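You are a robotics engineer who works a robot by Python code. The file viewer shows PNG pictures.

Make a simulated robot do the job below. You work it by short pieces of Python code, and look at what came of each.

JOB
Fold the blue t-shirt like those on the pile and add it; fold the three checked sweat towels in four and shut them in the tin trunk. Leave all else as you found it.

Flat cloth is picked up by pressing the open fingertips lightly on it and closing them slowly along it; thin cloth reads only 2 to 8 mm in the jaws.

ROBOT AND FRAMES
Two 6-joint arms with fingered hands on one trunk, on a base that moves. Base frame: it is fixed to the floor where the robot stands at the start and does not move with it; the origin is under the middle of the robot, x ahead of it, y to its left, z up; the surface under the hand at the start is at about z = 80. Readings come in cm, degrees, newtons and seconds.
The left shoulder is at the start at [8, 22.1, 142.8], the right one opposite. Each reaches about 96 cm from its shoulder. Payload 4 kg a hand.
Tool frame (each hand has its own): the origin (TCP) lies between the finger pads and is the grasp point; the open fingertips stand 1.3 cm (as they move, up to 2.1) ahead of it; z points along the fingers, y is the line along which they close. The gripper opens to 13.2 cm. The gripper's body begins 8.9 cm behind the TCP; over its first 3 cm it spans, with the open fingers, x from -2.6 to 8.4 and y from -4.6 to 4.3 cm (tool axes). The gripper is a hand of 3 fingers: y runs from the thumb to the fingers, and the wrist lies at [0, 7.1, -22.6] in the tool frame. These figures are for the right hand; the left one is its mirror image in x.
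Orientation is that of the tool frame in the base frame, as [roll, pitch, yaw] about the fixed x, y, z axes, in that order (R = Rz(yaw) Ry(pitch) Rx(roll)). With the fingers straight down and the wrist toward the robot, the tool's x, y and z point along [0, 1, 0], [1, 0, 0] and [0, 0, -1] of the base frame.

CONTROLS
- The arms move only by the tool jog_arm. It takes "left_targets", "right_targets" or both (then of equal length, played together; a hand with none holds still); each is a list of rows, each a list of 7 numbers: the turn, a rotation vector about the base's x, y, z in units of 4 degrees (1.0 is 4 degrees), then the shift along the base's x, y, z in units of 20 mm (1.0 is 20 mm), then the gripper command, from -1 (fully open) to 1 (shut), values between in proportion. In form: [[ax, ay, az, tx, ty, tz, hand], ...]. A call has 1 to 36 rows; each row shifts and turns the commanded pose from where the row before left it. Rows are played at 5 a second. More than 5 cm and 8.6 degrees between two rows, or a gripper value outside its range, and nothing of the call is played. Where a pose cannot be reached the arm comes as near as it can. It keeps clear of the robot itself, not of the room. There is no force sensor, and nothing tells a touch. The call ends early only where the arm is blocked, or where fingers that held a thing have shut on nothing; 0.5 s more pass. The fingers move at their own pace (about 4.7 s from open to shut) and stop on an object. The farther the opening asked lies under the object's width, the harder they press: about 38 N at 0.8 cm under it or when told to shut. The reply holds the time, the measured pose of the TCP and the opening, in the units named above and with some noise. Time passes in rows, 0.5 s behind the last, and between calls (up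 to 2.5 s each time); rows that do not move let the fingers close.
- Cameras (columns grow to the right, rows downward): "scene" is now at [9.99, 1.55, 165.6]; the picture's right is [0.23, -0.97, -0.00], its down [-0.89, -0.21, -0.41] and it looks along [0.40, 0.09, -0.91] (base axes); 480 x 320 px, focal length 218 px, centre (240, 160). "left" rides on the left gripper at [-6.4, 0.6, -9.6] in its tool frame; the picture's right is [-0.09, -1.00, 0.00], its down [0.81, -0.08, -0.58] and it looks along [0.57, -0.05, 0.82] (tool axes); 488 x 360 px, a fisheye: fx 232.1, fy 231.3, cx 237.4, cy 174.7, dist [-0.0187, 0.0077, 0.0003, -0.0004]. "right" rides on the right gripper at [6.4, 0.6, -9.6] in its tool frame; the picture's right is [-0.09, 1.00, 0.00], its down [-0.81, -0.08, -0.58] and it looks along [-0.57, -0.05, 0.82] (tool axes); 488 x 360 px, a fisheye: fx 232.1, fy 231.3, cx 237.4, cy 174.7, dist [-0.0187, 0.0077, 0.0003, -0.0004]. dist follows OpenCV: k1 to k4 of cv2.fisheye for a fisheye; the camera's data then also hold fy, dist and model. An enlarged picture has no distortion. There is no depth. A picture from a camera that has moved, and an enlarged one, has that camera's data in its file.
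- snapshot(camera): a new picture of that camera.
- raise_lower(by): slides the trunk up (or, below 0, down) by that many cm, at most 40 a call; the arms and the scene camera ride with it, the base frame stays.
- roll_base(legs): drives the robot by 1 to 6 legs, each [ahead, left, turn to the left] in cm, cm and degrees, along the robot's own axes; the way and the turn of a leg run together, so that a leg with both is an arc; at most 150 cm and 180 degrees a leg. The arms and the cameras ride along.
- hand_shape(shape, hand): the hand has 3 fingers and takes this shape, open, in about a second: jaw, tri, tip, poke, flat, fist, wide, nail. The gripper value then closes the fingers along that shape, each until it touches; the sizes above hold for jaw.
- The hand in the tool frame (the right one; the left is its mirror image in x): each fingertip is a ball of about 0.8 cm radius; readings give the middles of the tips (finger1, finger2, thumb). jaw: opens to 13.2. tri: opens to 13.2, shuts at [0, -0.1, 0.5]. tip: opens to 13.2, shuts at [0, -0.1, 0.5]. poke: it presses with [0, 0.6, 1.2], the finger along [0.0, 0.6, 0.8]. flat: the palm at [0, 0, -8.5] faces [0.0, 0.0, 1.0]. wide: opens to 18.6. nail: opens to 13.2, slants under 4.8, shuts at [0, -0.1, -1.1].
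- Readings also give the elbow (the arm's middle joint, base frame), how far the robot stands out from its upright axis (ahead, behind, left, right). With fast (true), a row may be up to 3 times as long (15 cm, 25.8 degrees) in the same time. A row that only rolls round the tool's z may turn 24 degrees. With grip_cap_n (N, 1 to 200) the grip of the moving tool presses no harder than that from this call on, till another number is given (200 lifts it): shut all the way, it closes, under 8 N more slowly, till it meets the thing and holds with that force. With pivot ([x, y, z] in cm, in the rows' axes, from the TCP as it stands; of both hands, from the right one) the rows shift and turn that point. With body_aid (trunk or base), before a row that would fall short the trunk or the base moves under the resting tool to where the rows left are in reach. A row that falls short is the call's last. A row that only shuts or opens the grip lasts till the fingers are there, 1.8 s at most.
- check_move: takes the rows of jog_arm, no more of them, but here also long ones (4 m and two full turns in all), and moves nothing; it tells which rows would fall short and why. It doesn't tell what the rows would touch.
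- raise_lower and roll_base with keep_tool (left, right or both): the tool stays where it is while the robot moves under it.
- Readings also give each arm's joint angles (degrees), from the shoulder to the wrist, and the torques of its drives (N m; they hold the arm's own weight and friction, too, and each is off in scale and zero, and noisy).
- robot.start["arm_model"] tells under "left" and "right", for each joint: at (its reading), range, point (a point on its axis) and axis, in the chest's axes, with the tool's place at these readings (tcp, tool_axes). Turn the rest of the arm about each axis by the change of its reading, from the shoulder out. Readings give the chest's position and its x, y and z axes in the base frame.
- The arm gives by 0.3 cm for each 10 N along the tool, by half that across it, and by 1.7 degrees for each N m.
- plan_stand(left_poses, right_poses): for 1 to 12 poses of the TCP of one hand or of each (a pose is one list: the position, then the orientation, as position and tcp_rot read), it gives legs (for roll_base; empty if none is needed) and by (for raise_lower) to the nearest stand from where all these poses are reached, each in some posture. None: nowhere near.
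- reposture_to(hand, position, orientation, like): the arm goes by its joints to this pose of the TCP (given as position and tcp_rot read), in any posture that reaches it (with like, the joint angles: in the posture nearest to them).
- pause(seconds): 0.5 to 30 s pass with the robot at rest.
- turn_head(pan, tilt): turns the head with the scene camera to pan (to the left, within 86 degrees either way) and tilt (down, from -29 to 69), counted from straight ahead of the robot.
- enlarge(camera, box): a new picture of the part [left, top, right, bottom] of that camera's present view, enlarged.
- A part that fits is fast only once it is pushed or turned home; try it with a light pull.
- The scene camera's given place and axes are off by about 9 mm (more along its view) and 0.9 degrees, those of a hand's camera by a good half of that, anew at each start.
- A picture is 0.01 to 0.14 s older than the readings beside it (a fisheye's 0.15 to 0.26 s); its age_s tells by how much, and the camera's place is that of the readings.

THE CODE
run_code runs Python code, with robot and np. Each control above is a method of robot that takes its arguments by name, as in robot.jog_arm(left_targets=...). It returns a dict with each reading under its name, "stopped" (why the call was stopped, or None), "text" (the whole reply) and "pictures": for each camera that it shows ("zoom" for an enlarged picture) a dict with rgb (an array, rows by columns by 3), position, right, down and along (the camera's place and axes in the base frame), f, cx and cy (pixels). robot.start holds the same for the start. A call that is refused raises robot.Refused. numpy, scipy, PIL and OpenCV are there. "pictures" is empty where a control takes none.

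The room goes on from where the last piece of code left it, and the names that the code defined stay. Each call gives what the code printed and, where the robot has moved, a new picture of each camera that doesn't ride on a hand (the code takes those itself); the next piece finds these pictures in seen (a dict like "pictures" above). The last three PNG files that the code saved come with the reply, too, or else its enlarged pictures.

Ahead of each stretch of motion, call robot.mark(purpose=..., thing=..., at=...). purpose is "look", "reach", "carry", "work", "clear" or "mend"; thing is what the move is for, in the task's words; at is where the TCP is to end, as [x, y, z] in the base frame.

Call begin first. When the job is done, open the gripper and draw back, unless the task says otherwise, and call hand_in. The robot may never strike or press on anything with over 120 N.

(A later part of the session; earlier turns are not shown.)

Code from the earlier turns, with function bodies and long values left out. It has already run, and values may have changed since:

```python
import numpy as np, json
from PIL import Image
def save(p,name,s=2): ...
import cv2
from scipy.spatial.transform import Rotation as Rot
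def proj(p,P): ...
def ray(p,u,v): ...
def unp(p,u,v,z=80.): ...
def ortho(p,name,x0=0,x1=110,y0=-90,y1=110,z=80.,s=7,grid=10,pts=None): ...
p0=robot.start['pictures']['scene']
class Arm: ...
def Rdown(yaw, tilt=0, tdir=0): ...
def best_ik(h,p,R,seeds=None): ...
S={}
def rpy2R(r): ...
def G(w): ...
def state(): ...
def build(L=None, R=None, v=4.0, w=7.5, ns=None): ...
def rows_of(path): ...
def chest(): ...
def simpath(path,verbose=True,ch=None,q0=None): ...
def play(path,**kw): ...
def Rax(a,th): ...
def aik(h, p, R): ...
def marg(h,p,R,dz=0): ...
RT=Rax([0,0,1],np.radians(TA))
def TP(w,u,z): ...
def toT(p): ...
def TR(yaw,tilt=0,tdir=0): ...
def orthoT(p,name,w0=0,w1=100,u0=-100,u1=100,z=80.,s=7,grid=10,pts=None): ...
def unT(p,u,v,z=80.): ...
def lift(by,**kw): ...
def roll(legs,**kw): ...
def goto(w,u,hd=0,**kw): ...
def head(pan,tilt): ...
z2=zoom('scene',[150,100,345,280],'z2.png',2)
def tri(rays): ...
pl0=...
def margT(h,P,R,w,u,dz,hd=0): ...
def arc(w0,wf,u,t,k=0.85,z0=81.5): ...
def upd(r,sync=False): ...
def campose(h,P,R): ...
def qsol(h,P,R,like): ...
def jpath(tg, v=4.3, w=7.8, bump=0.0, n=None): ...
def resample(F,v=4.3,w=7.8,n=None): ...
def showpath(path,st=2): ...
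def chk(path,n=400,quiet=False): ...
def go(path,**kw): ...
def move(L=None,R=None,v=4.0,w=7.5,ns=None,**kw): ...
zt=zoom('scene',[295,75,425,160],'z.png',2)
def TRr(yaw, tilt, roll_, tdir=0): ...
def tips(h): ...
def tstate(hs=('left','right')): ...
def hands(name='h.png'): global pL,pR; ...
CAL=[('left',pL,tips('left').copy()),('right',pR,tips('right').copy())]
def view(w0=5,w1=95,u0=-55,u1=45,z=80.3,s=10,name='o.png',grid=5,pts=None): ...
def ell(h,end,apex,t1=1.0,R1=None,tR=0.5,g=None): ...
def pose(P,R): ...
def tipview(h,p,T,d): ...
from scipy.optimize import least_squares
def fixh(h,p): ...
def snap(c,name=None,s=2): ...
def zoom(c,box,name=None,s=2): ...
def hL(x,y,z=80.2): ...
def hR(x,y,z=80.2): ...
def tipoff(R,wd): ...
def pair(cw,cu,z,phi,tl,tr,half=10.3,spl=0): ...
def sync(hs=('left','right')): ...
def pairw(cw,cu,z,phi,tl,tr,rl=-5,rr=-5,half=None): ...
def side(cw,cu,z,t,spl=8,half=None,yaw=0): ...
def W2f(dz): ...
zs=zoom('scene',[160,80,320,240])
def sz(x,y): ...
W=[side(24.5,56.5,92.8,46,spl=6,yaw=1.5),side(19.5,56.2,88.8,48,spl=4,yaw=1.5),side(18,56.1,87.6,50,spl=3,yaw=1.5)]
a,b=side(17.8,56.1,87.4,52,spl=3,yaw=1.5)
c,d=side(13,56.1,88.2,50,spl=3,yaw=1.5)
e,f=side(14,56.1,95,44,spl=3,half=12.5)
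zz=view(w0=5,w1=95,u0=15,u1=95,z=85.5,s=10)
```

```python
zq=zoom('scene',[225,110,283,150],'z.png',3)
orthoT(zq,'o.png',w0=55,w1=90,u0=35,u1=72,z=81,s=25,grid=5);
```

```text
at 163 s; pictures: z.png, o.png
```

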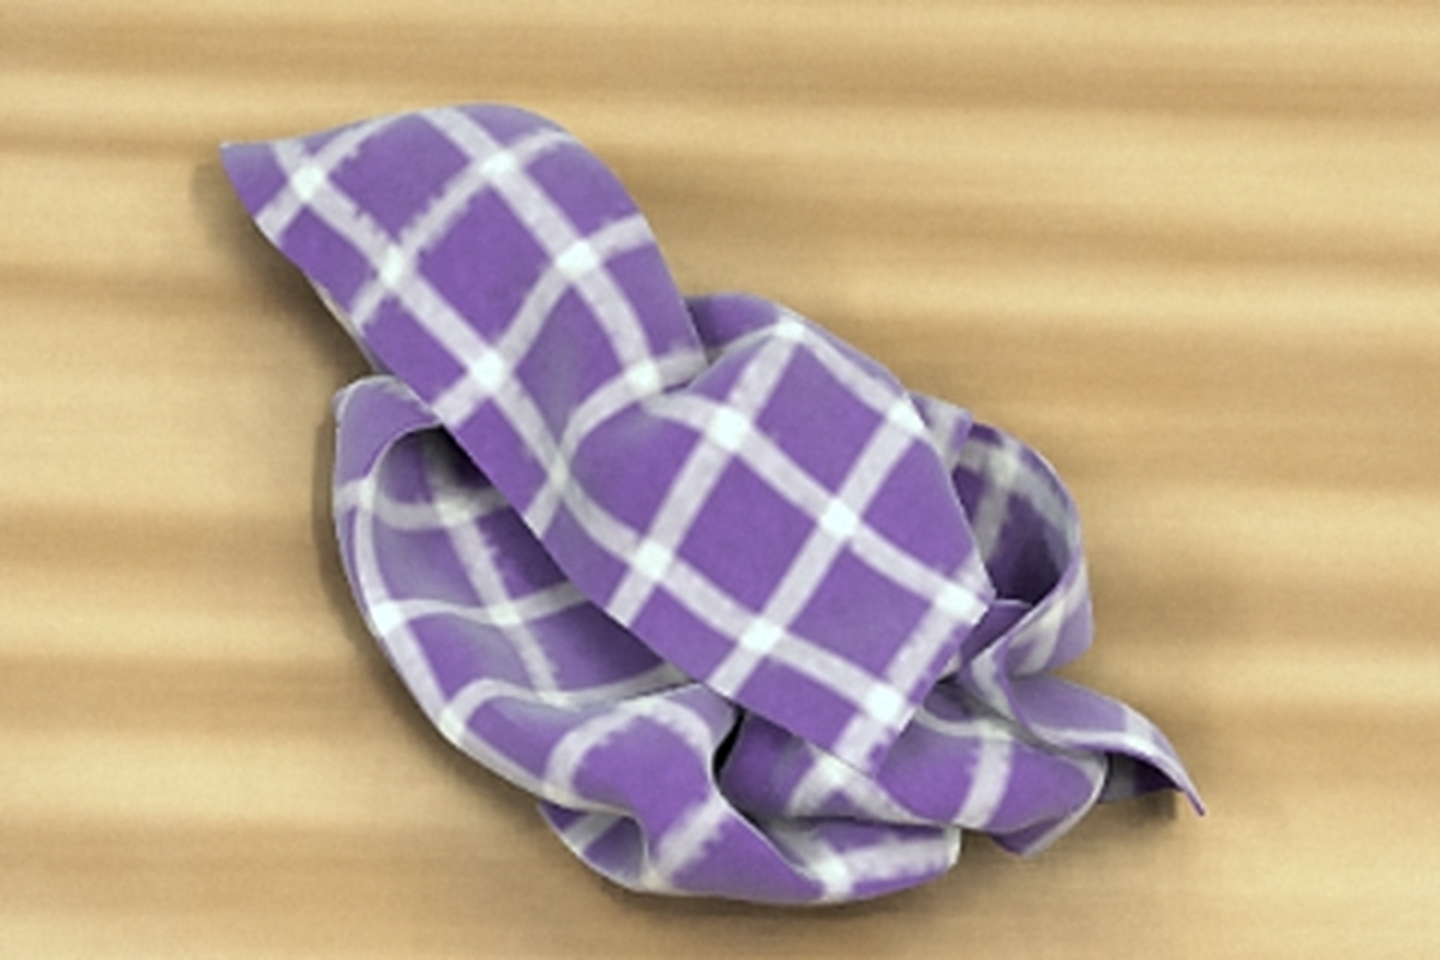

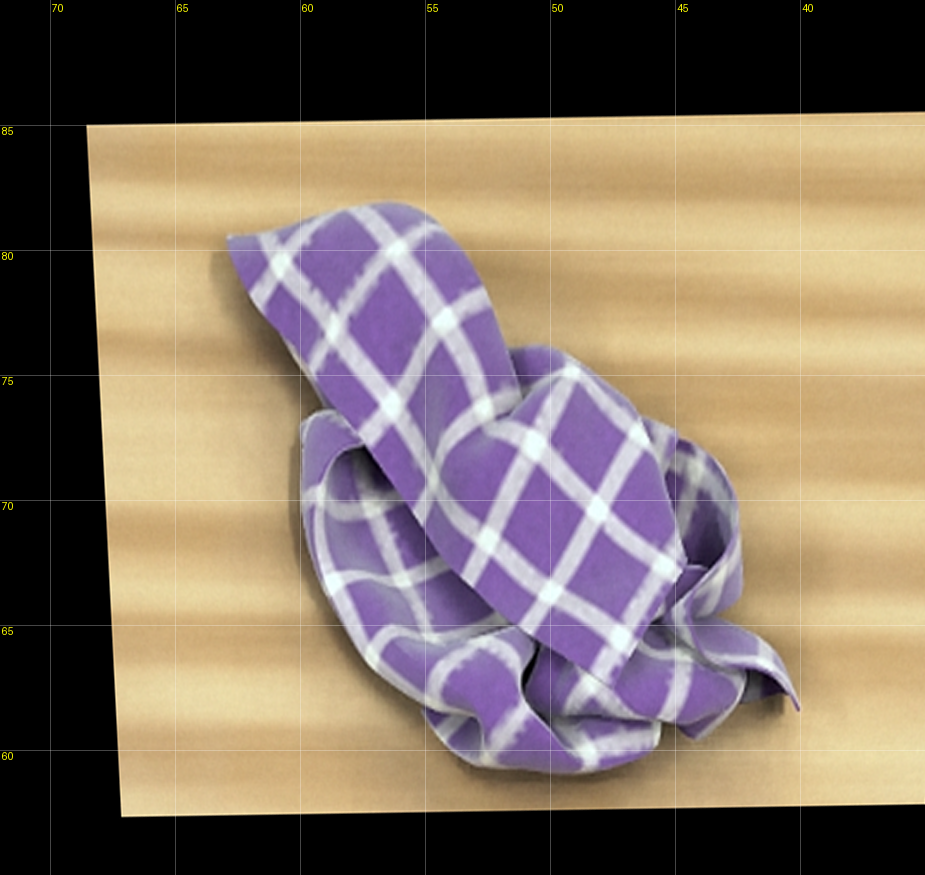

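```python
robot.mark(purpose='reach',thing='purple checked sweat towel',at=TP(63,47.5,85).tolist())
goto(2,12)
p=snap('scene'); c=proj(p,TP(69,52,82)); print(c)
zq2=zoom('scene',[c[0]-30,c[1]-20,c[0]+30,c[1]+20],'z.png',3); state()
```

```text
base T [ 1.7 12.6  0. ] -0.1
[165.45698139 153.20027979]
left [21.03, 30.25, 94.99] [135.7, 2.5, 102.1] w 4.48 q [-50.5, -38.2, 0.0, 116.4, -1.5, -73.6, 47.8] cmd-meas [0. 0. 0.]
right [27.25, 6.03, 95.05] [135.9, -1.9, 106.6] w 4.41 q [-43.1, -41.3, 0.0, 117.5, -1.3, -71.8, 42.1] cmd-meas [0. 0. 0.]
base [-1.65, 12.65, 15.1] chest [-1.77, 12.8, 158.63] t 166.1 stopped None
at 166 s; pictures: scene, z.png
```

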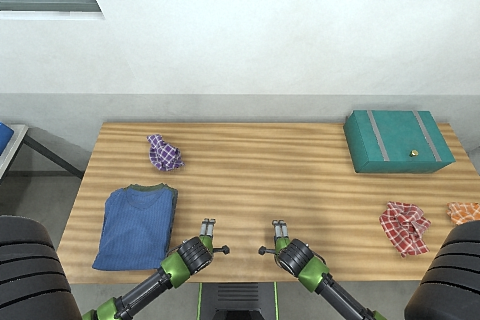

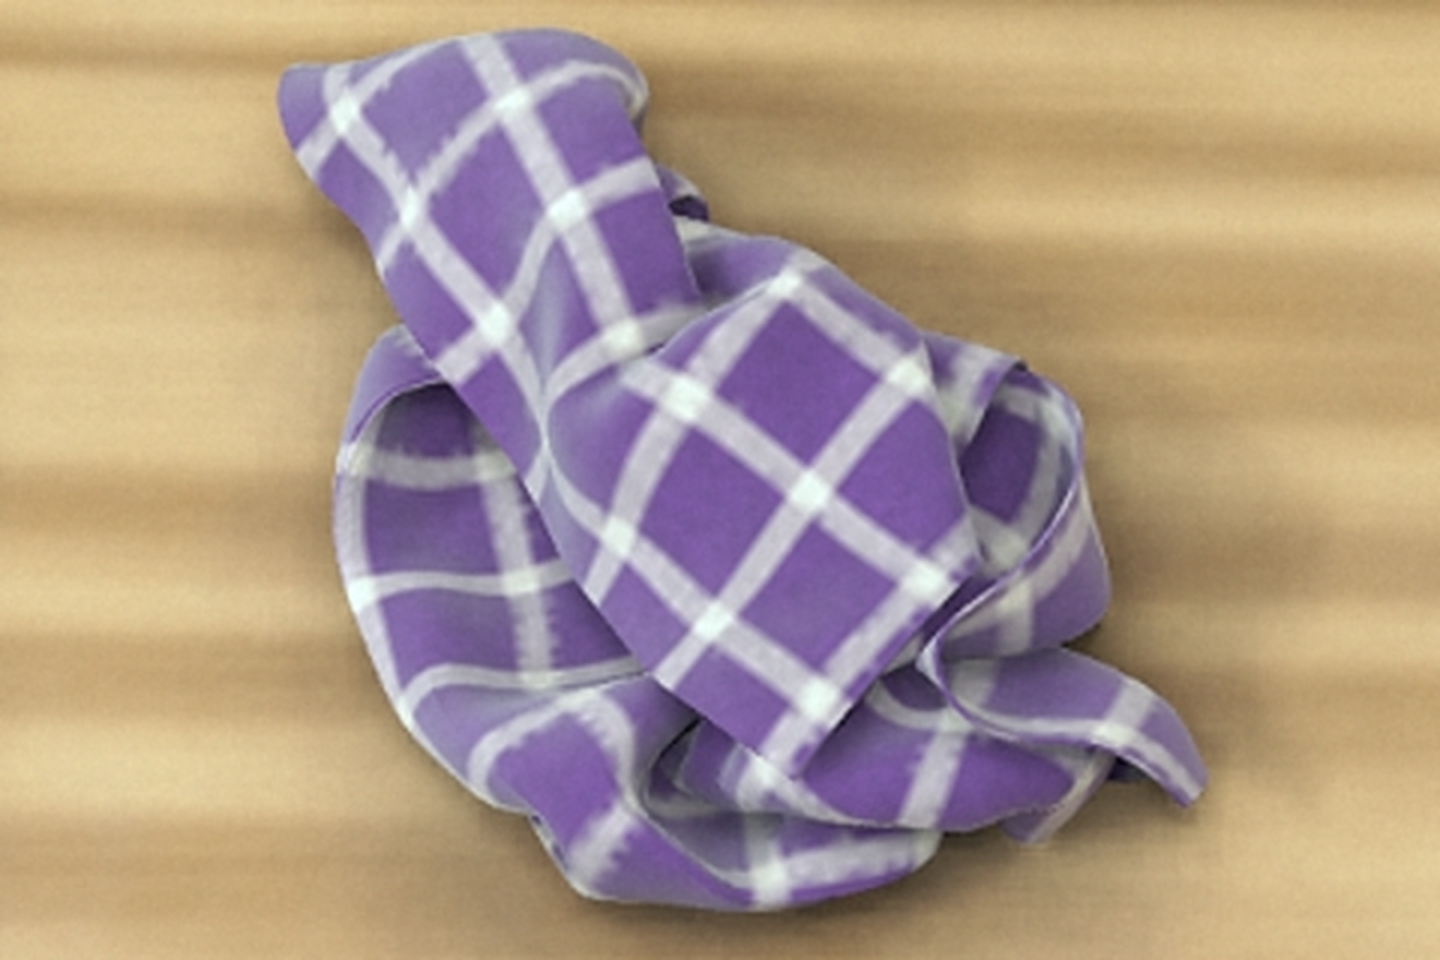

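```python
def T2(pa,a,pb,b,ka=3,kb=3):
    X,e=tri([(pa,(a[0]+.5)/ka-.5,(a[1]+.5)/ka-.5),(pb,(b[0]+.5)/kb-.5,(b[1]+.5)/kb-.5)]); return toT(X).round(1),e[0]
for n,a,b in(('A',(876,770),(800,778)),('x1',(885,707),(821,703)),('x2',(962,603),(931,580)),('x3',(762,638),(714,622)),('x4',(838,519),(810,491)),('x5',(652,560),(618,538)),('below',(835,772),(762,772)),('below2',(995,735),(950,722)),('low',(833,882),(768,885)),('B',(1203,813),(1186,806)),('Bx',(1130,735),(1112,732)),('far',(307,183),(344,113))):
    print(n,T2(zq,a,zq2,b))
```

```text
A (array([59.8, 47.9, 85.8]), 0.16)
x1 (array([61.4, 47.7, 85.9]), 0.21)
x2 (array([64.3, 45.9, 85.7]), 0.25)
x3 (array([63.4, 50.3, 85.5]), 0.24)
x4 (array([66.3, 48.6, 86.1]), 0.24)
x5 (array([65.5, 52.7, 85.4]), 0.21)
below (array([60. , 48.8, 85.5]), 0.24)
below2 (array([61.3, 45.2, 85.1]), 0.28)
low (array([58. , 48.8, 84.1]), 0.26)
B (array([60.1, 40.5, 83.7]), 0.2)
Bx (array([61.6, 42.1, 84.4]), 0.11)
far (array([76.3, 60.7, 85.1]), 0.28)
at 166 s; pictures: none, as the robot has not moved
```

```python
def margin(h,P,R):
    c,Rc=chest(); s=[m for q,m in aik(h,Rc.T@(P-c),Rc.T@R) if q[5]<0]
    return round(max(s)) if s else -99
Bc=np.array([60.4,40.5,83.7]); Rg=TR(-42,35,48)
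Pg=RT@Bc+Rg[:,2]*1.5; Pp=Pg-Rg[:,2]*6.5
print(margin('left',Pg,Rg),margin('left',Pp,Rg),toT(Pp))
path=jpath({'left':(Pp,Rg,G(3.2))},bump=3); showpath(path); simpath(path)
go(path); sync(['left']); tstate(['left']); pL=snap('left','l.png')
```

```text
-99 22 [58.48101226 38.3687482  87.79576022]
left [[32, 24, 93], [39, 24, 90], [47, 27, 88], [54, 32, 87], [58, 38, 88]]
left rows 9 maxerr 0.02 bad [] qmin [-45. -31.   0.  36. -44. -90.  -4.] qmax [-13.  25.   0. 109.  -6. -77.  41.] end [-13.  25.   0.  36. -44. -90.  -4.] step 12
left T [58.54 38.14 87.81] cmd-meas [0. 0. 0.] w 3.27 tipz [85.93 87.31 86.7 ] tq [-0.26, 20.72, -0.23, 5.96, -0.62, -0.52, -0.02]
at 169 s; pictures: scene, l.png
```

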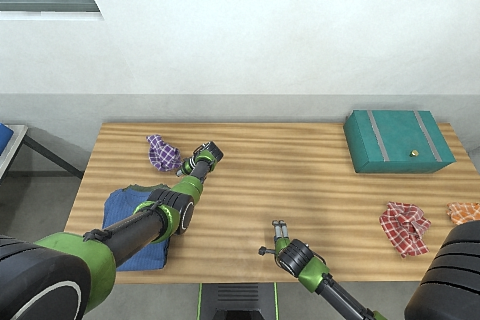

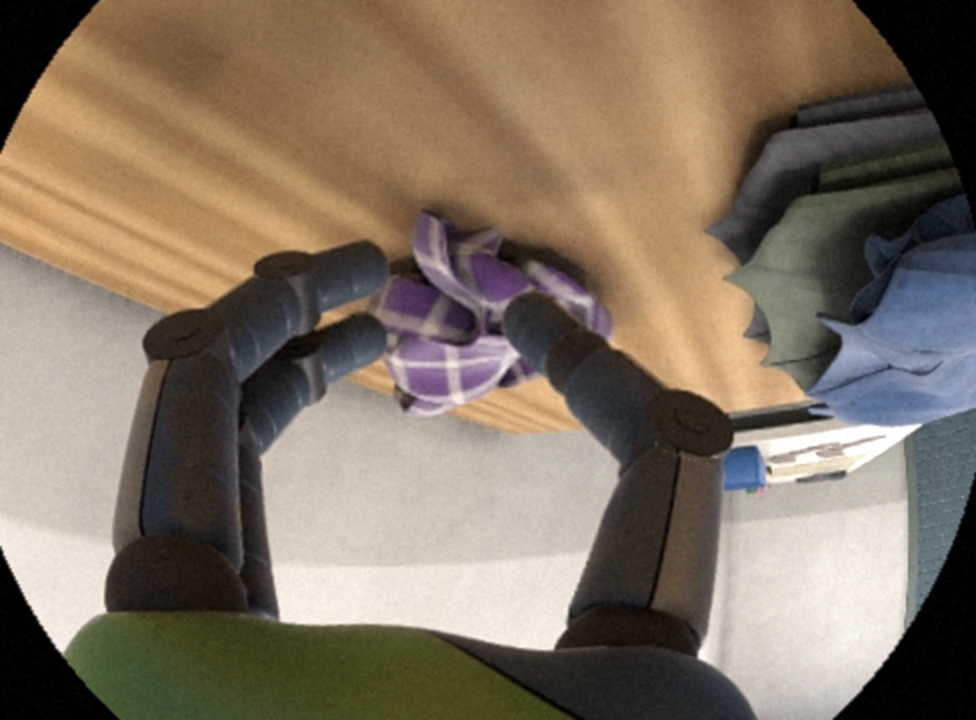

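```python
zl=zoom('left',[180,90,310,215],'z.png',2); zl2=zoom('left',[340,30,488,230],'z2.png',2)
print(zl['rgb'].shape)
```

```text
(488, 488, 3)
at 169 s; pictures: z.png, z2.png
```

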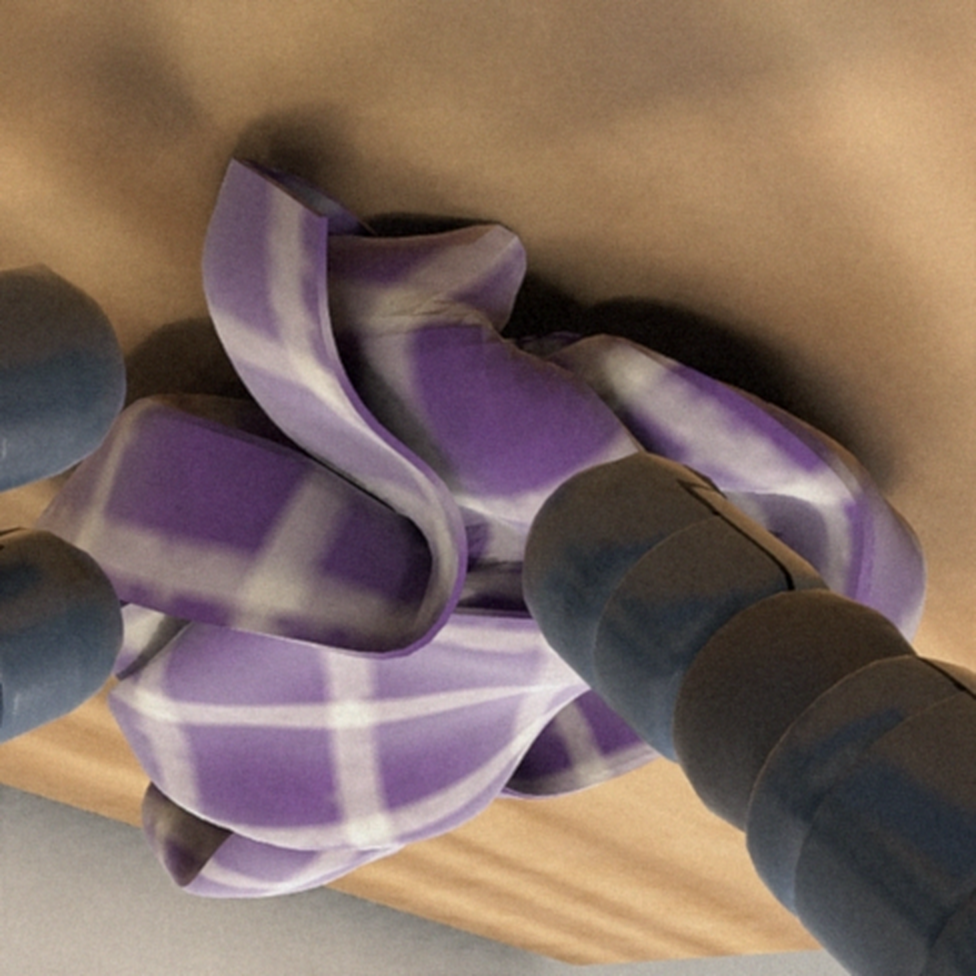

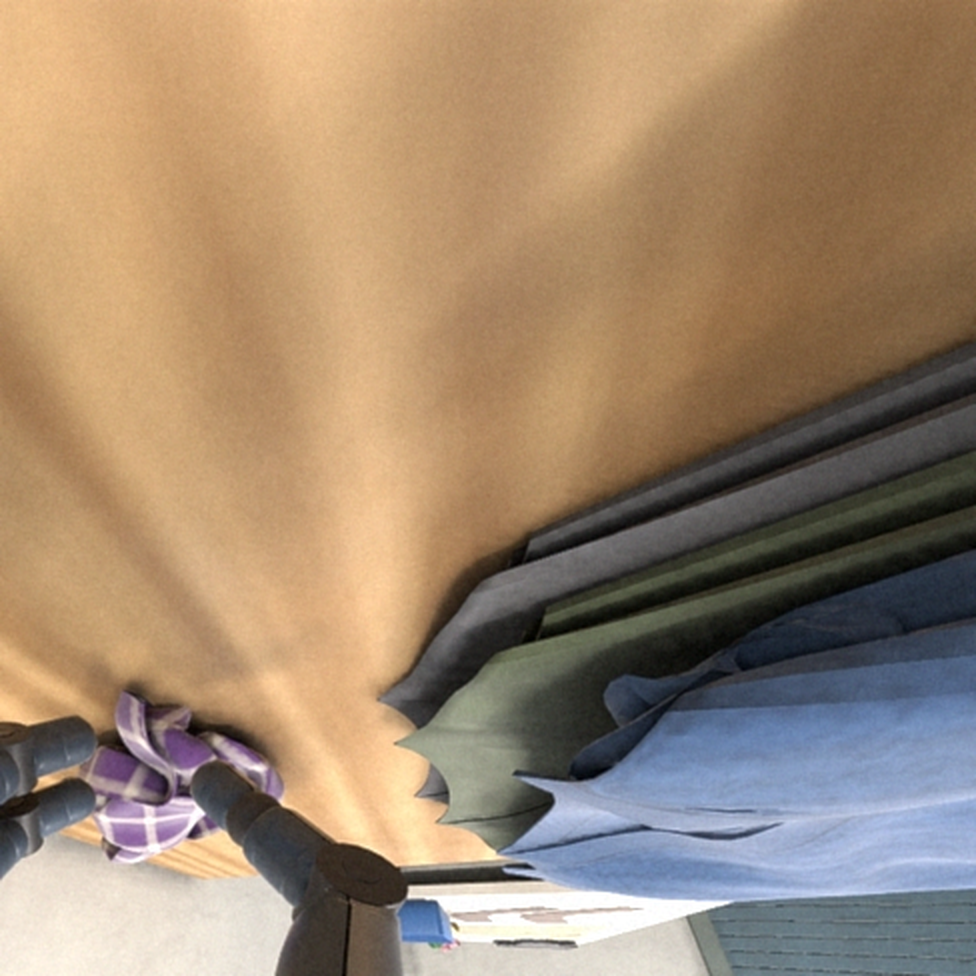

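```python
for n,a,b in(('B',(326,217),(1186,806)),('bend',(233,158),(1208,778)),('x',(310,375),(1112,732)),('x edge',(340,372),(1105,750)),('x side',(235,345),(1138,682)),('loop',(465,550),(925,665))):
    print(n,T2(zl,a,zq2,b,2,3))
zb=zoom('scene',[85,175,190,245]); orthoT(zb,None)
A_=orthoT(zz,None,10,56,38,78,87.0,s=16); B_=orthoT(zb,None,10,56,38,78,87.0,s=16)
Image.fromarray(np.hstack([A_,B_])).save('o.png')
```

```text
B (array([61.4, 41.1, 81.7]), 0.06)
bend (array([62.9, 41.1, 80.3]), 0.17)
x (array([62.7, 42.6, 82.6]), 0.14)
x edge (array([62.3, 42.7, 82.7]), 0.15)
x side (array([64.3, 42.5, 81.8]), 0.0)
loop (array([63.7, 46.7, 83.3]), 0.18)
at 169 s; pictures: o.png
```

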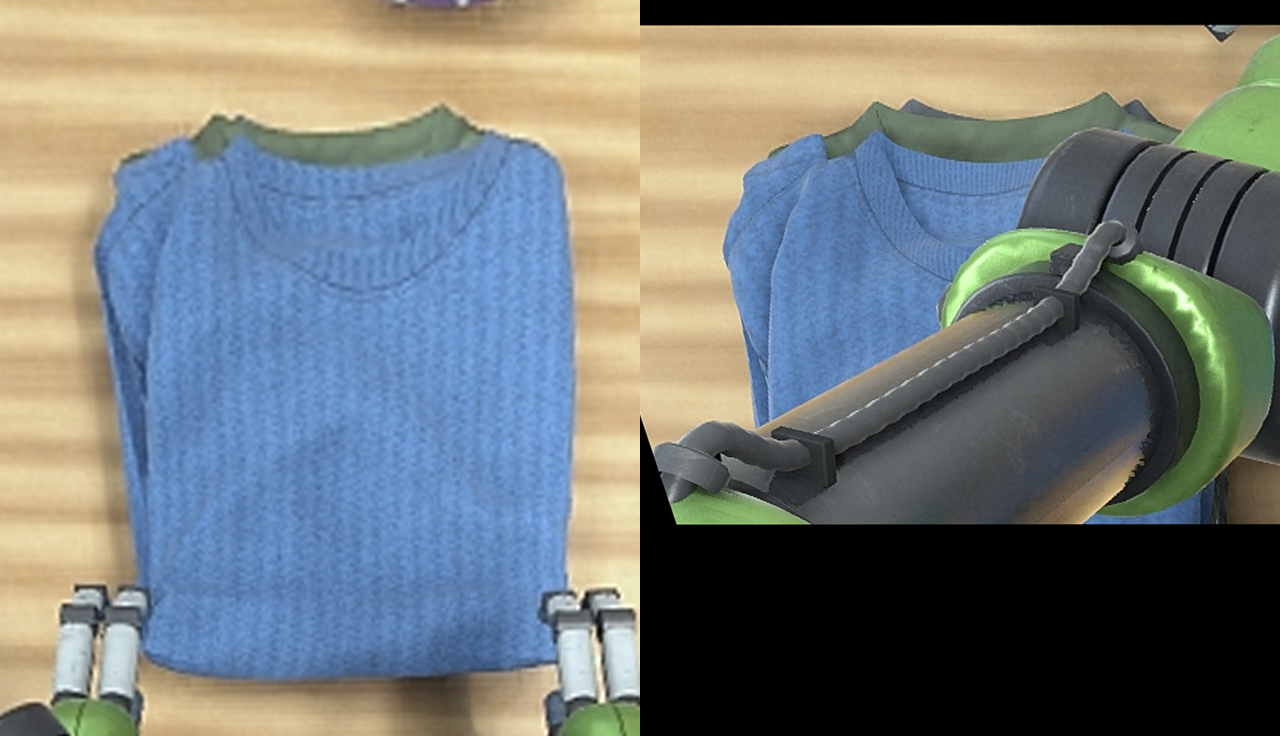

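```python
c1=zoom('scene',[85,105,145,145]); c2=zoom('scene',[330,100,480,200]); c3=zoom('scene',[25,255,85,295])
Image.fromarray(np.vstack([np.hstack([c1['rgb'],c3['rgb']]),cv2.resize(c2['rgb'],(960,640),interpolation=cv2.INTER_CUBIC)])).save('z.png')
```

```text
at 169 s; pictures: z.png
```

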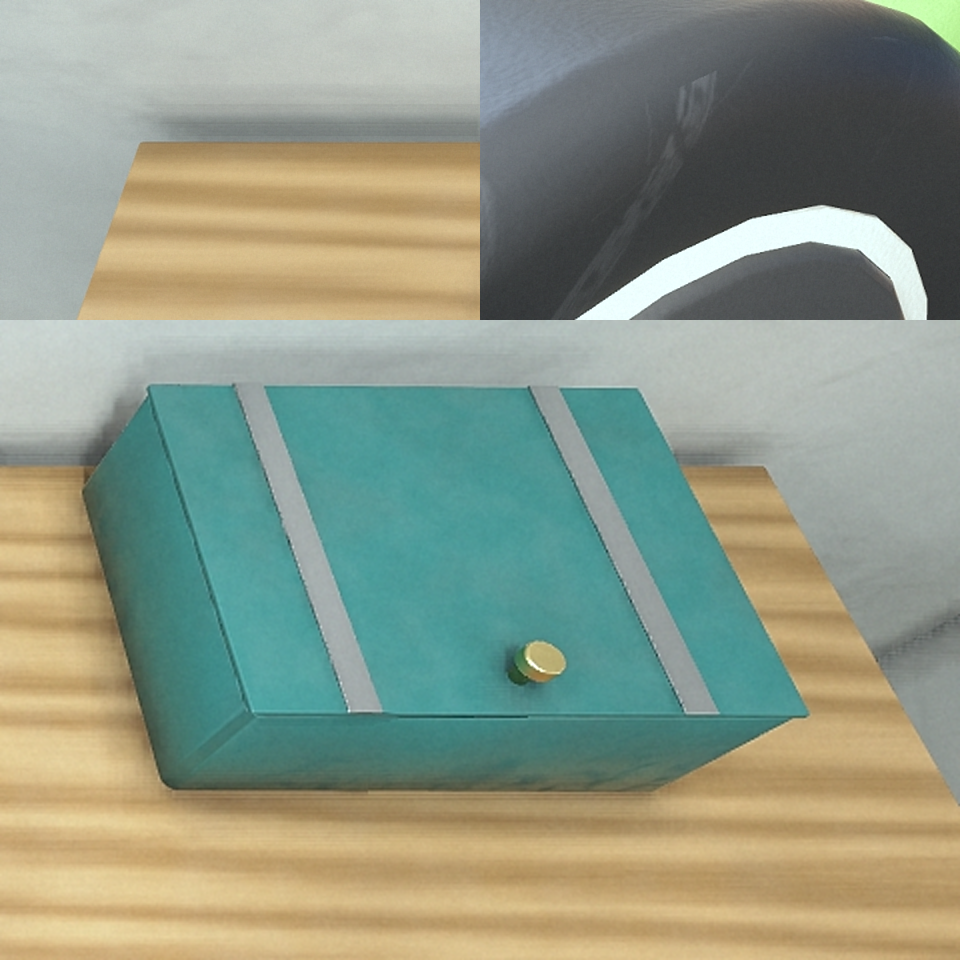

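```python
def corr(p,x):
    M=np.array([p['right'],p['down'],p['along']]).T; Q=Rot.from_rotvec(M@np.radians(x[3:6])).as_matrix()
    q=dict(p); q['position']=p['position']+M@x[:3]
    for k_ in('right','down','along'): q[k_]=Q@p[k_]
    return q
def o(p,x,y,k_,kind='s'): return (p,(x+.5)/k_-.5,(y+.5)/k_-.5,kind)
aL=fixh('left',CAL[0][1]); aR=fixh('right',CAL[1][1]); a0=fixh('left',pl0)
PT=[(80.2,[o(z2,761,482,2),o(aR,260,241,1.75,'h')]),(80.2,[o(z2,296,610,2),o(aL,472,140,1.75,'h')]),
(80.2,[o(z2,427,100,2),o(a0,487,152,2,'h')]),(80.2,[o(z2,342,55,2),o(a0,407,360,2,'h')]),(80.2,[o(z2,414,126,2),o(a0,579,185,2,'h')]),
(80,[o(c1,140,141,1),o(zs,405,145,3),o(p0,143,263,3)]),(80,[o(c2,765,146,2),o(zt,886,219,2),o(p0,1336,235,3)]),
(None,[o(zq,1203,813,3),o(zq2,1186,806,3),o(zl,326,217,2,'h')]),(None,[o(zq,1130,735,3),o(zq2,1112,732,3),o(zl,310,375,2,'h')]),
(None,[o(zq,885,707,3),o(zq2,821,703,3)]),(None,[o(zq,307,183,3),o(zq2,344,113,3)]),
(None,[o(c2,252,393,2),o(zt,217,464,2)]),(None,[o(c2,808,395,2),o(zt,868,466,2)]),(None,[o(c2,148,65,2),o(zt,138,105,2)]),(None,[o(c2,638,69,2),o(zt,709,110,2)]),(None,[o(c2,544,337,2),o(zt,556,397,2)])]
def solve(x,out=False):
    R_=[];Xs=[]
    for z_,ob in PT:
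        rs=[(corr(p,x) if k_=='s' else p,u,v) for p,u,v,k_ in ob]; wt=[1/0.12 if k_=='s' else 1/0.3 for *_,k_ in ob]
        A=np.zeros((3,3));b=np.zeros(3);Ms=[]
        for (p,u,v),w_ in zip(rs,wt):
            d=ray(p,u,v); M=(np.eye(3)-np.outer(d,d)); Ms.append(M); A+=M*w_**2; b+=M@p['position']*w_**2
        if z_: A[2,2]+=400; b[2]+=400*z_
        X=np.linalg.solve(A,b); Xs.append(X)
        for (p,u,v),w_,M in zip(rs,wt,Ms): R_+=list(w_*M@(X-p['position']))
        if z_: R_.append(20*(X[2]-z_))
    if out: return Xs
    return np.r_[R_,x[:2]/0.5,x[2]/1.0,x[3:]/0.6]
f=least_squares(solve,np.zeros(6),loss='soft_l1'); XS=f.x; print(XS.round(2),np.sqrt((solve(np.zeros(6))**2).mean()),np.sqrt((f.fun**2).mean()))
for X in solve(XS,True): print(toT(X).round(1))
```

```text
[-0.71  0.13  1.46  0.06  0.5  -0.5 ] 1.2483038270220217 0.3596857215664758
[ 26.4 -41.6  80.2]
[12.6 11.2 80.2]
[80.4 -1.3 80.2]
[88.6 12.  80.2]
[75.7  0.5 80.2]
[89.4 90.6 80. ]
[  91.9 -109.4   80. ]
[60.7 40.2 82.5]
[62.2 41.9 83.1]
[62.  47.5 84.5]
[77.  60.5 83.5]
[ 58.6 -45.9  94.1]
[ 59.  -85.8  93.8]
[ 88.7 -46.   93.7]
[ 88.9 -86.   93.6]
[ 61.9 -66.1  96.5]
at 169 s; pictures: none, as the robot has not moved
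```

```python
_snap,_zoom=snap,zoom
def snap(c,name=None,s=2):
    p=_snap(c,name,s); return corr(p,XS) if c=='scene' else p
def zoom(c,box,name=None,s=2):
    p=_zoom(c,box,name,s); return corr(p,XS) if c=='scene' else p
zq2c=corr(zq2,XS)
for n,a,b in(('B',(326,217),(1186,806)),('bend',(233,158),(1208,778)),('x edge',(340,372),(1105,750)),('x side',(235,345),(1138,682)),('other fold',(510,232),(1028,840))):
    print(n,T2(zl,a,zq2c,b,2,3))
for yaw,tilt,td,rl in((-42,35,48,12),(-42,45,48,12),(-35,35,55,15),(-35,45,55,15),(-30,40,60,20),(-25,40,65,20)):
    R=TRr(yaw,tilt,rl,td); print(yaw,tilt,td,rl,margin('left',TP(61.6,40.8,82.3),R))
```

```text
B (array([60.6, 40.2, 82.6]), 0.04)
bend (array([62. , 40.1, 81.2]), 0.04)
x edge (array([61.6, 41.8, 83.4]), 0.05)
x side (array([63.5, 41.6, 82.5]), 0.12)
other fold (array([60.9, 44. , 80.4]), 0.01)
-42 35 48 12 -99
-42 45 48 12 -99
-35 35 55 15 -99
-35 45 55 15 -99
-30 40 60 20 -99
-25 40 65 20 -99
at 169 s; pictures: none, as the robot has not moved
```

```python
lift(-6,keep_tool='left')
Rg=TRr(-40,33,12,50); Pg=TP(61.7,40.9,82.6); print(margin('left',Pg,Rg))
move([(Pg-Rg[:,2]*3,Rg,G(2.6)),(Pg,None,None)],v=[1.5,1]); tstate(['left']); print(tips('left').round(1))
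zl=zoom('left',[180,90,310,215],'z.png',2)
```

```text
32
left T [61.62 40.95 82.64] cmd-meas [ 0.08 -0.05 -0.04] w 2.58 tipz [81.15 82.51 81.04] tq [0.38, 19.77, -0.77, 6.5, -0.46, -0.17, 0.12]
[[62.9 38.9 81.9]
 [63.9 40.6 83.3]
 [60.2 42.4 81.8]]
at 173 s; pictures: scene, z.png
```

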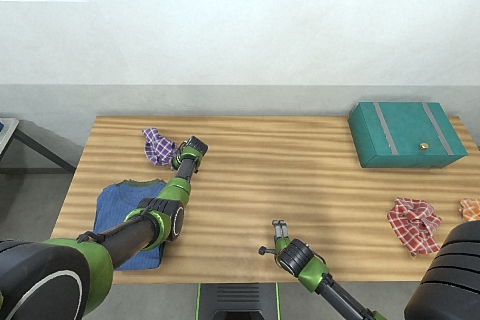

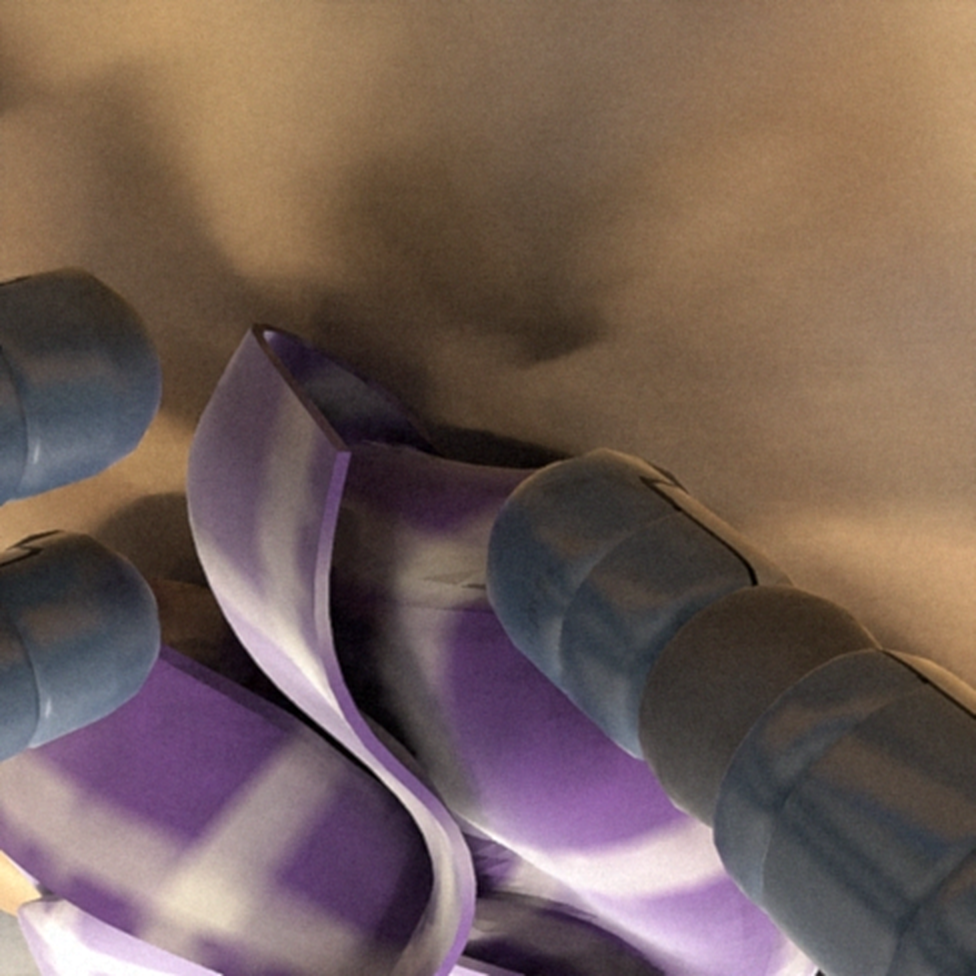

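```python
def intool(h,PT_): return (rpy2R(S[h+'_tcp_rot']).T@(RT@np.array(PT_)-np.array(S[h+'_position']))).round(1)
for n,a,b in(('B',(346,453),(1186,806)),('bend',(256,326),(1208,778)),('x edge',(335,700),(1105,750))):
    X,e=T2(zl,a,zq2c,b,2,3); print(n,X,e,intool('left',X))
move([(None,None,1.0),(None,None,1.0)],ns=[6,1]); tstate(['left'])
robot.mark(purpose='carry',thing='purple checked sweat towel',at=TP(58,22,126).tolist())
move([(TP(61.5,40.5,89),None,None)],v=2.5); tstate(['left']); pL=snap('left','l.png')
```

```text
B [60.8 40.3 82.2] 0.02 [-1.1 -0.3 -0.2]
bend [62.2 40.3 80.8] 0.04 [-1.2  0.5  1.6]
x edge [61.5 41.7 83.6] 0.05 [ 1.  -0.4 -0.6]
left T [61.6  40.96 82.64] cmd-meas [ 0.1  -0.06 -0.04] w 0.65 tipz [81.17 82.36 81.86] tq [-0.25, 19.65, -0.44, 6.05, -0.55, -0.11, 0.08]
left T [61.43 40.57 88.99] cmd-meas [ 0.07 -0.07  0.01] w 0.61 tipz [87.47 88.71 88.21] tq [-0.19, 17.65, -0.61, 7.34, -0.49, -0.22, 0.17]
at 176 s; pictures: scene, l.png
```

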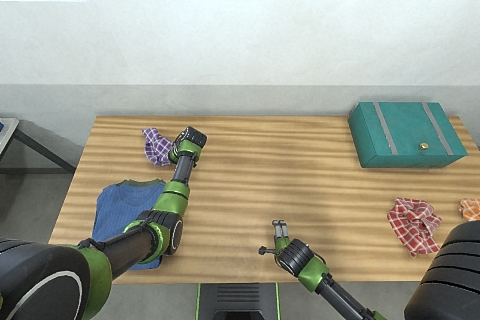

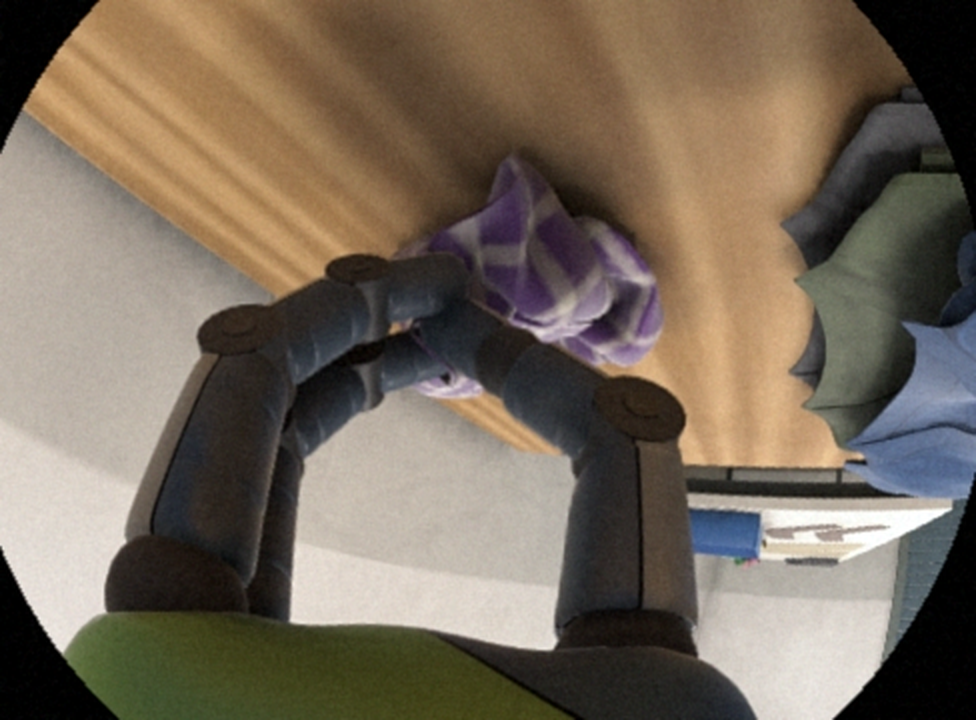

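```python
path=build([(TP(63,36,100),TR(-30,45,15),None),(TP(63,27,114),TR(-25,66,-15),None),(TP(62,17,126),TR(-25,82,-25),None)],v=2.8,w=6)
simpath(path); go(path); lift(6); tstate(['left']); pL=snap('left','l.png'); zoom('scene',[170,60,320,200],'z.png',3);
```

```text
left rows 18 maxerr 0.00 bad [] qmin [-14.   2.   0.  74. -37. -99. -18.] qmax [ -6.  13.   0. 129.   7. -91.  -8.] end [-14.   4.   0. 129.   7. -91.  -8.] step 6
left T [ 62.06  17.08 131.95] cmd-meas [0. 0. 0.] w 0.38 tipz [131.07 131.45 131.12] tq [-0.1, 14.62, -0.43, 8.01, 0.3, 0.73, -0.03]
at 184 s; pictures: scene, l.png, z.png
```

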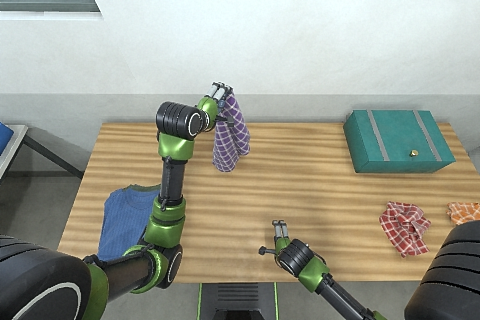

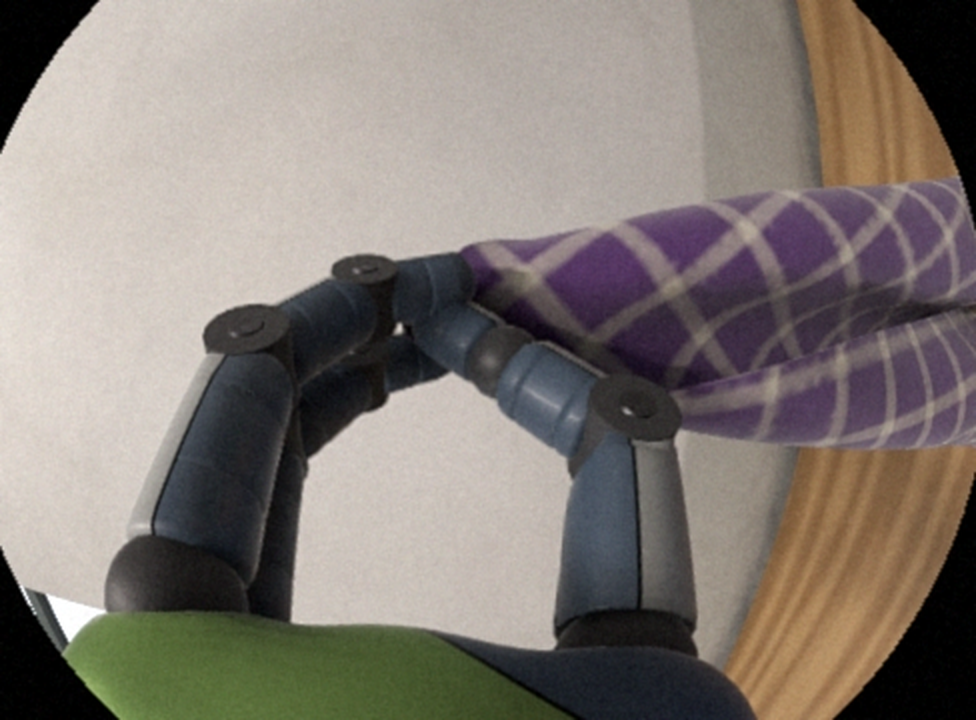

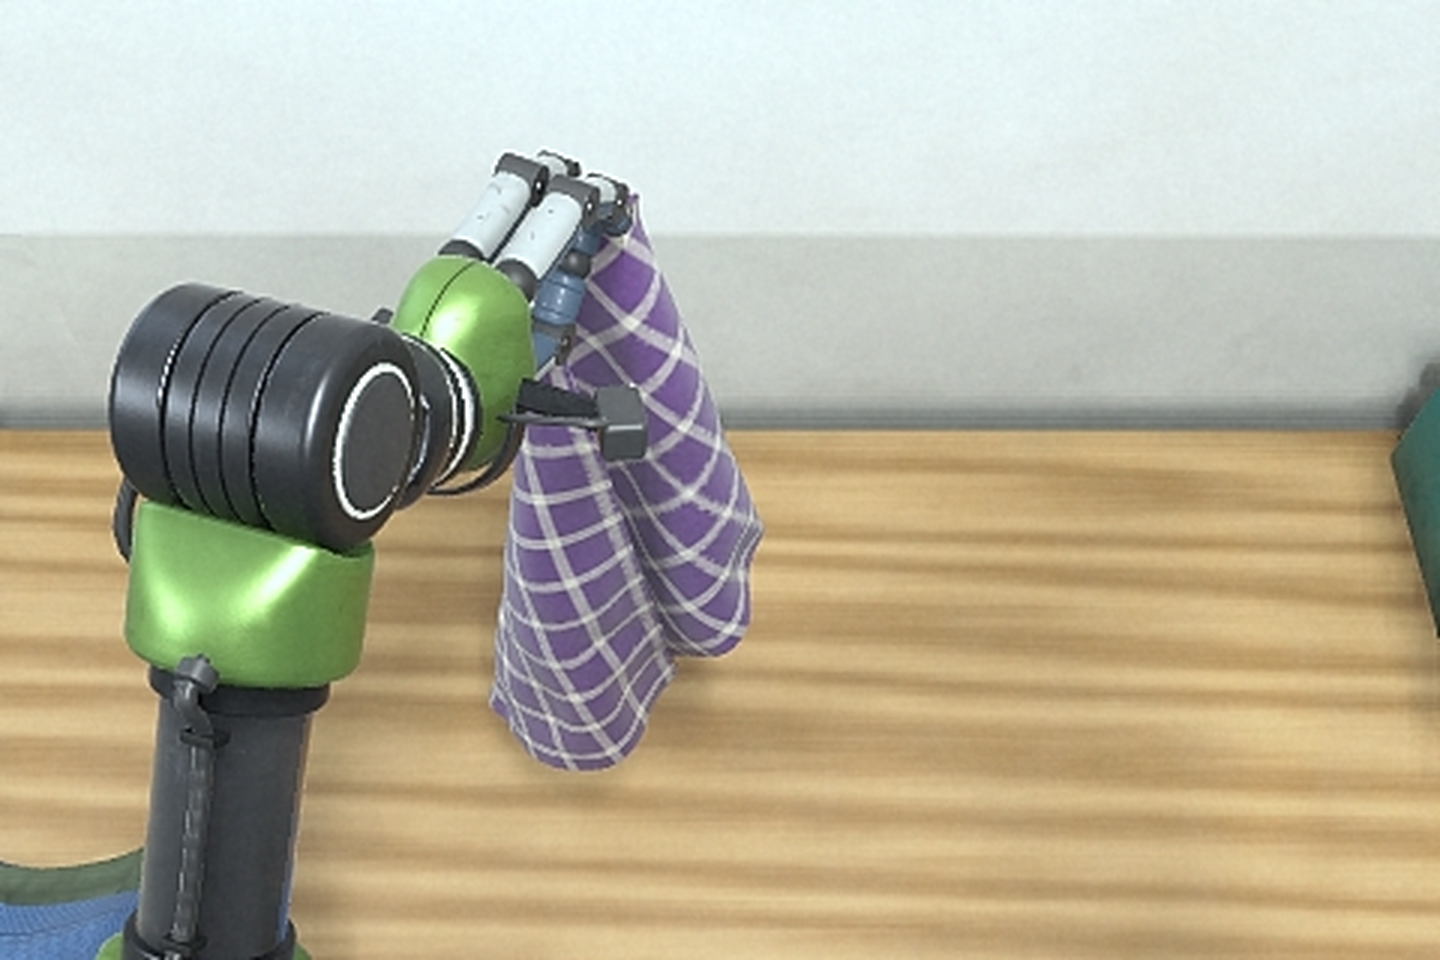

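```python
def Rh(head_,tilt=90,rollz=0,h='right'):
    # fingers along head_, camera on top; rollz turns about the tool's z
    return TR(head_-90 if h=='right' else head_+90,tilt,head_)@Rax([0,0,1],np.radians(rollz))
for hd,P in((35,(52,-4,104)),(45,(54,-5,104)),(25,(50,0,104))): print(hd,margin('right',TP(*P),Rh(hd,85)))
robot.mark(purpose='reach',thing='purple checked sweat towel',at=TP(62,10,100).tolist())
path=jpath({'right':(TP(52,-4,105),Rh(38,85),G(4))},bump=0); showpath(path); simpath(path)
go(path); sync(['right']); tstate(); pR=snap('right','r.png'); zs=zoom('scene',[195,85,285,180],'z.png',3)
```

```text
35 17
45 7
25 36
right [[28, 1, 91], [29, 4, 89], [33, 6, 90], [38, 7, 92], [43, 5, 96], [48, 1, 100], [52, -4, 105]]
right rows 14 maxerr 0.01 bad [] qmin [ -36.  -38.    0.   77.    6. -101.  -16.] qmax [ 25.  -5.   0. 114.  82. -75.  36.] end [  25.   -5.    0.   77.   82. -101.  -16.] step 7
left T [ 62.07  17.08 132.01] cmd-meas [-0.01 -0.01 -0.06] w 0.38 tipz [131.13 131.51 131.18] tq [0.13, 14.02, -0.94, 6.91, 0.37, 0.77, 0.08]
right T [ 51.95  -3.81 105.06] cmd-meas [0. 0. 0.] w 4.07 tipz [105.42 103.02 104.2 ] tq [-0.12, 10.58, -0.46, 8.32, 1.09, -0.38, -0.29]
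at 189 s; pictures: scene, r.png, z.png
```

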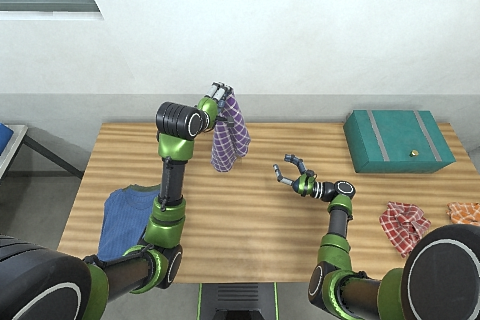

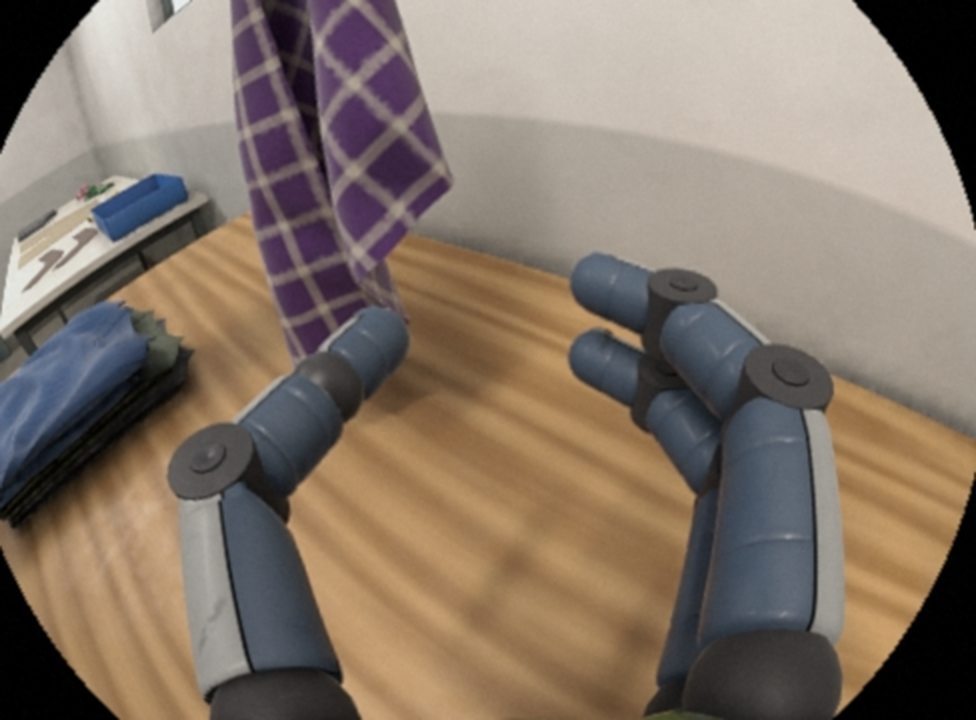

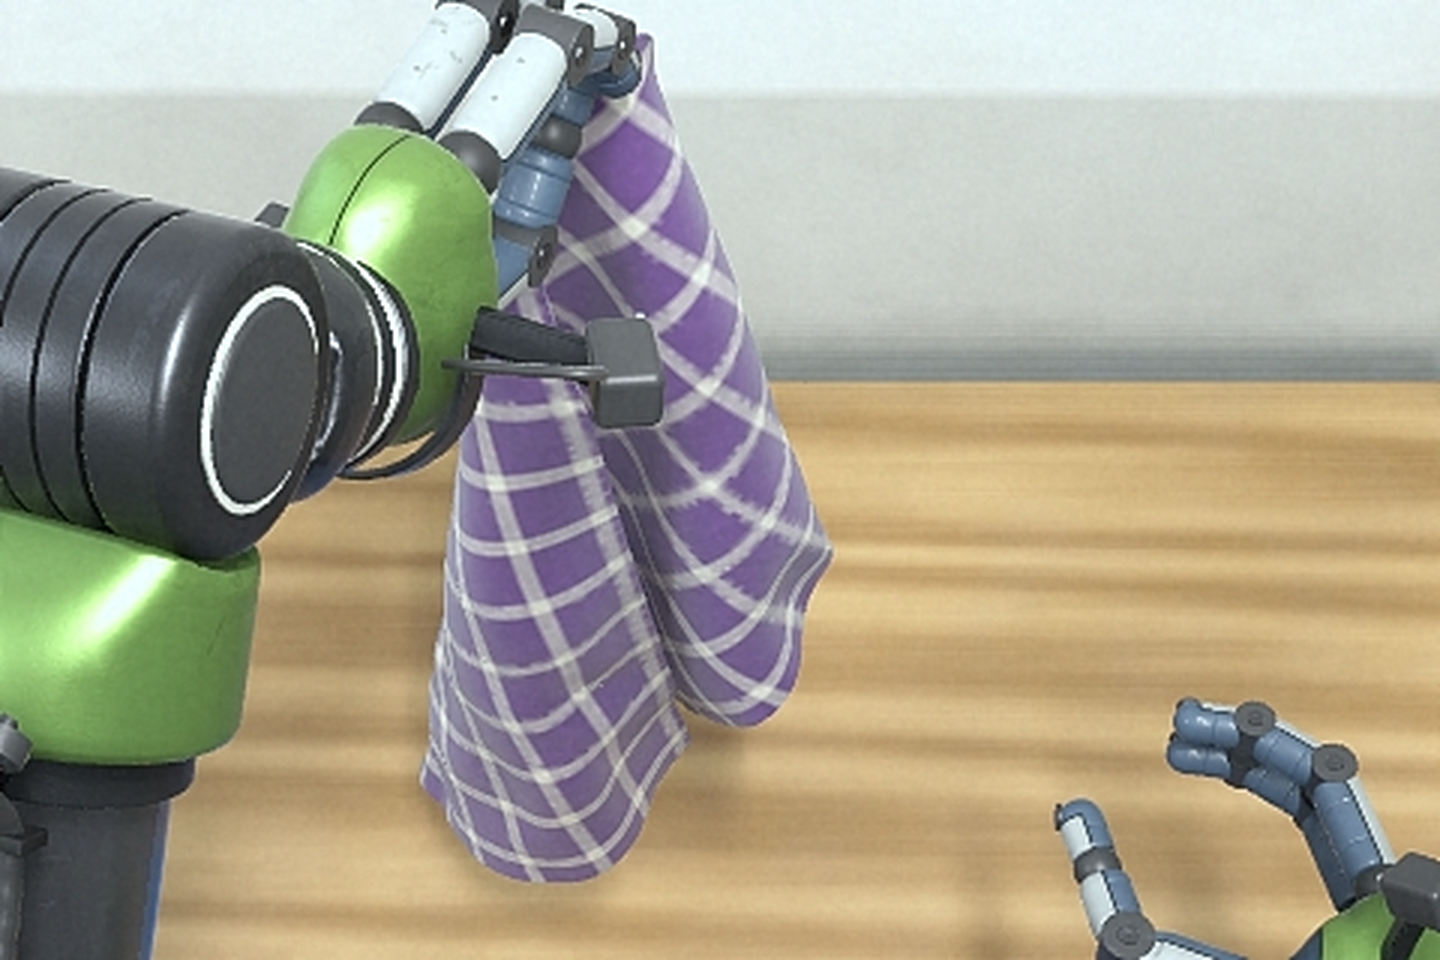

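```python
zr=zoom('right',[100,10,260,200],'z.png',2)
print('D',T2(pR,(452,181),zs,(832,550),2,3))
print('lobe',T2(pR,(360,268),zs,(750,722),2,3))
print('E',T2(pR,(398,300),zs,(688,742),2,3))
```

```text
D (array([ 63.6,   7.8, 103.7]), 0.15)
lobe (array([57.9, 11. , 99.7]), 0.44)
E (array([61.1, 13.4, 93.9]), 1.34)
at 189 s; pictures: z.png
```

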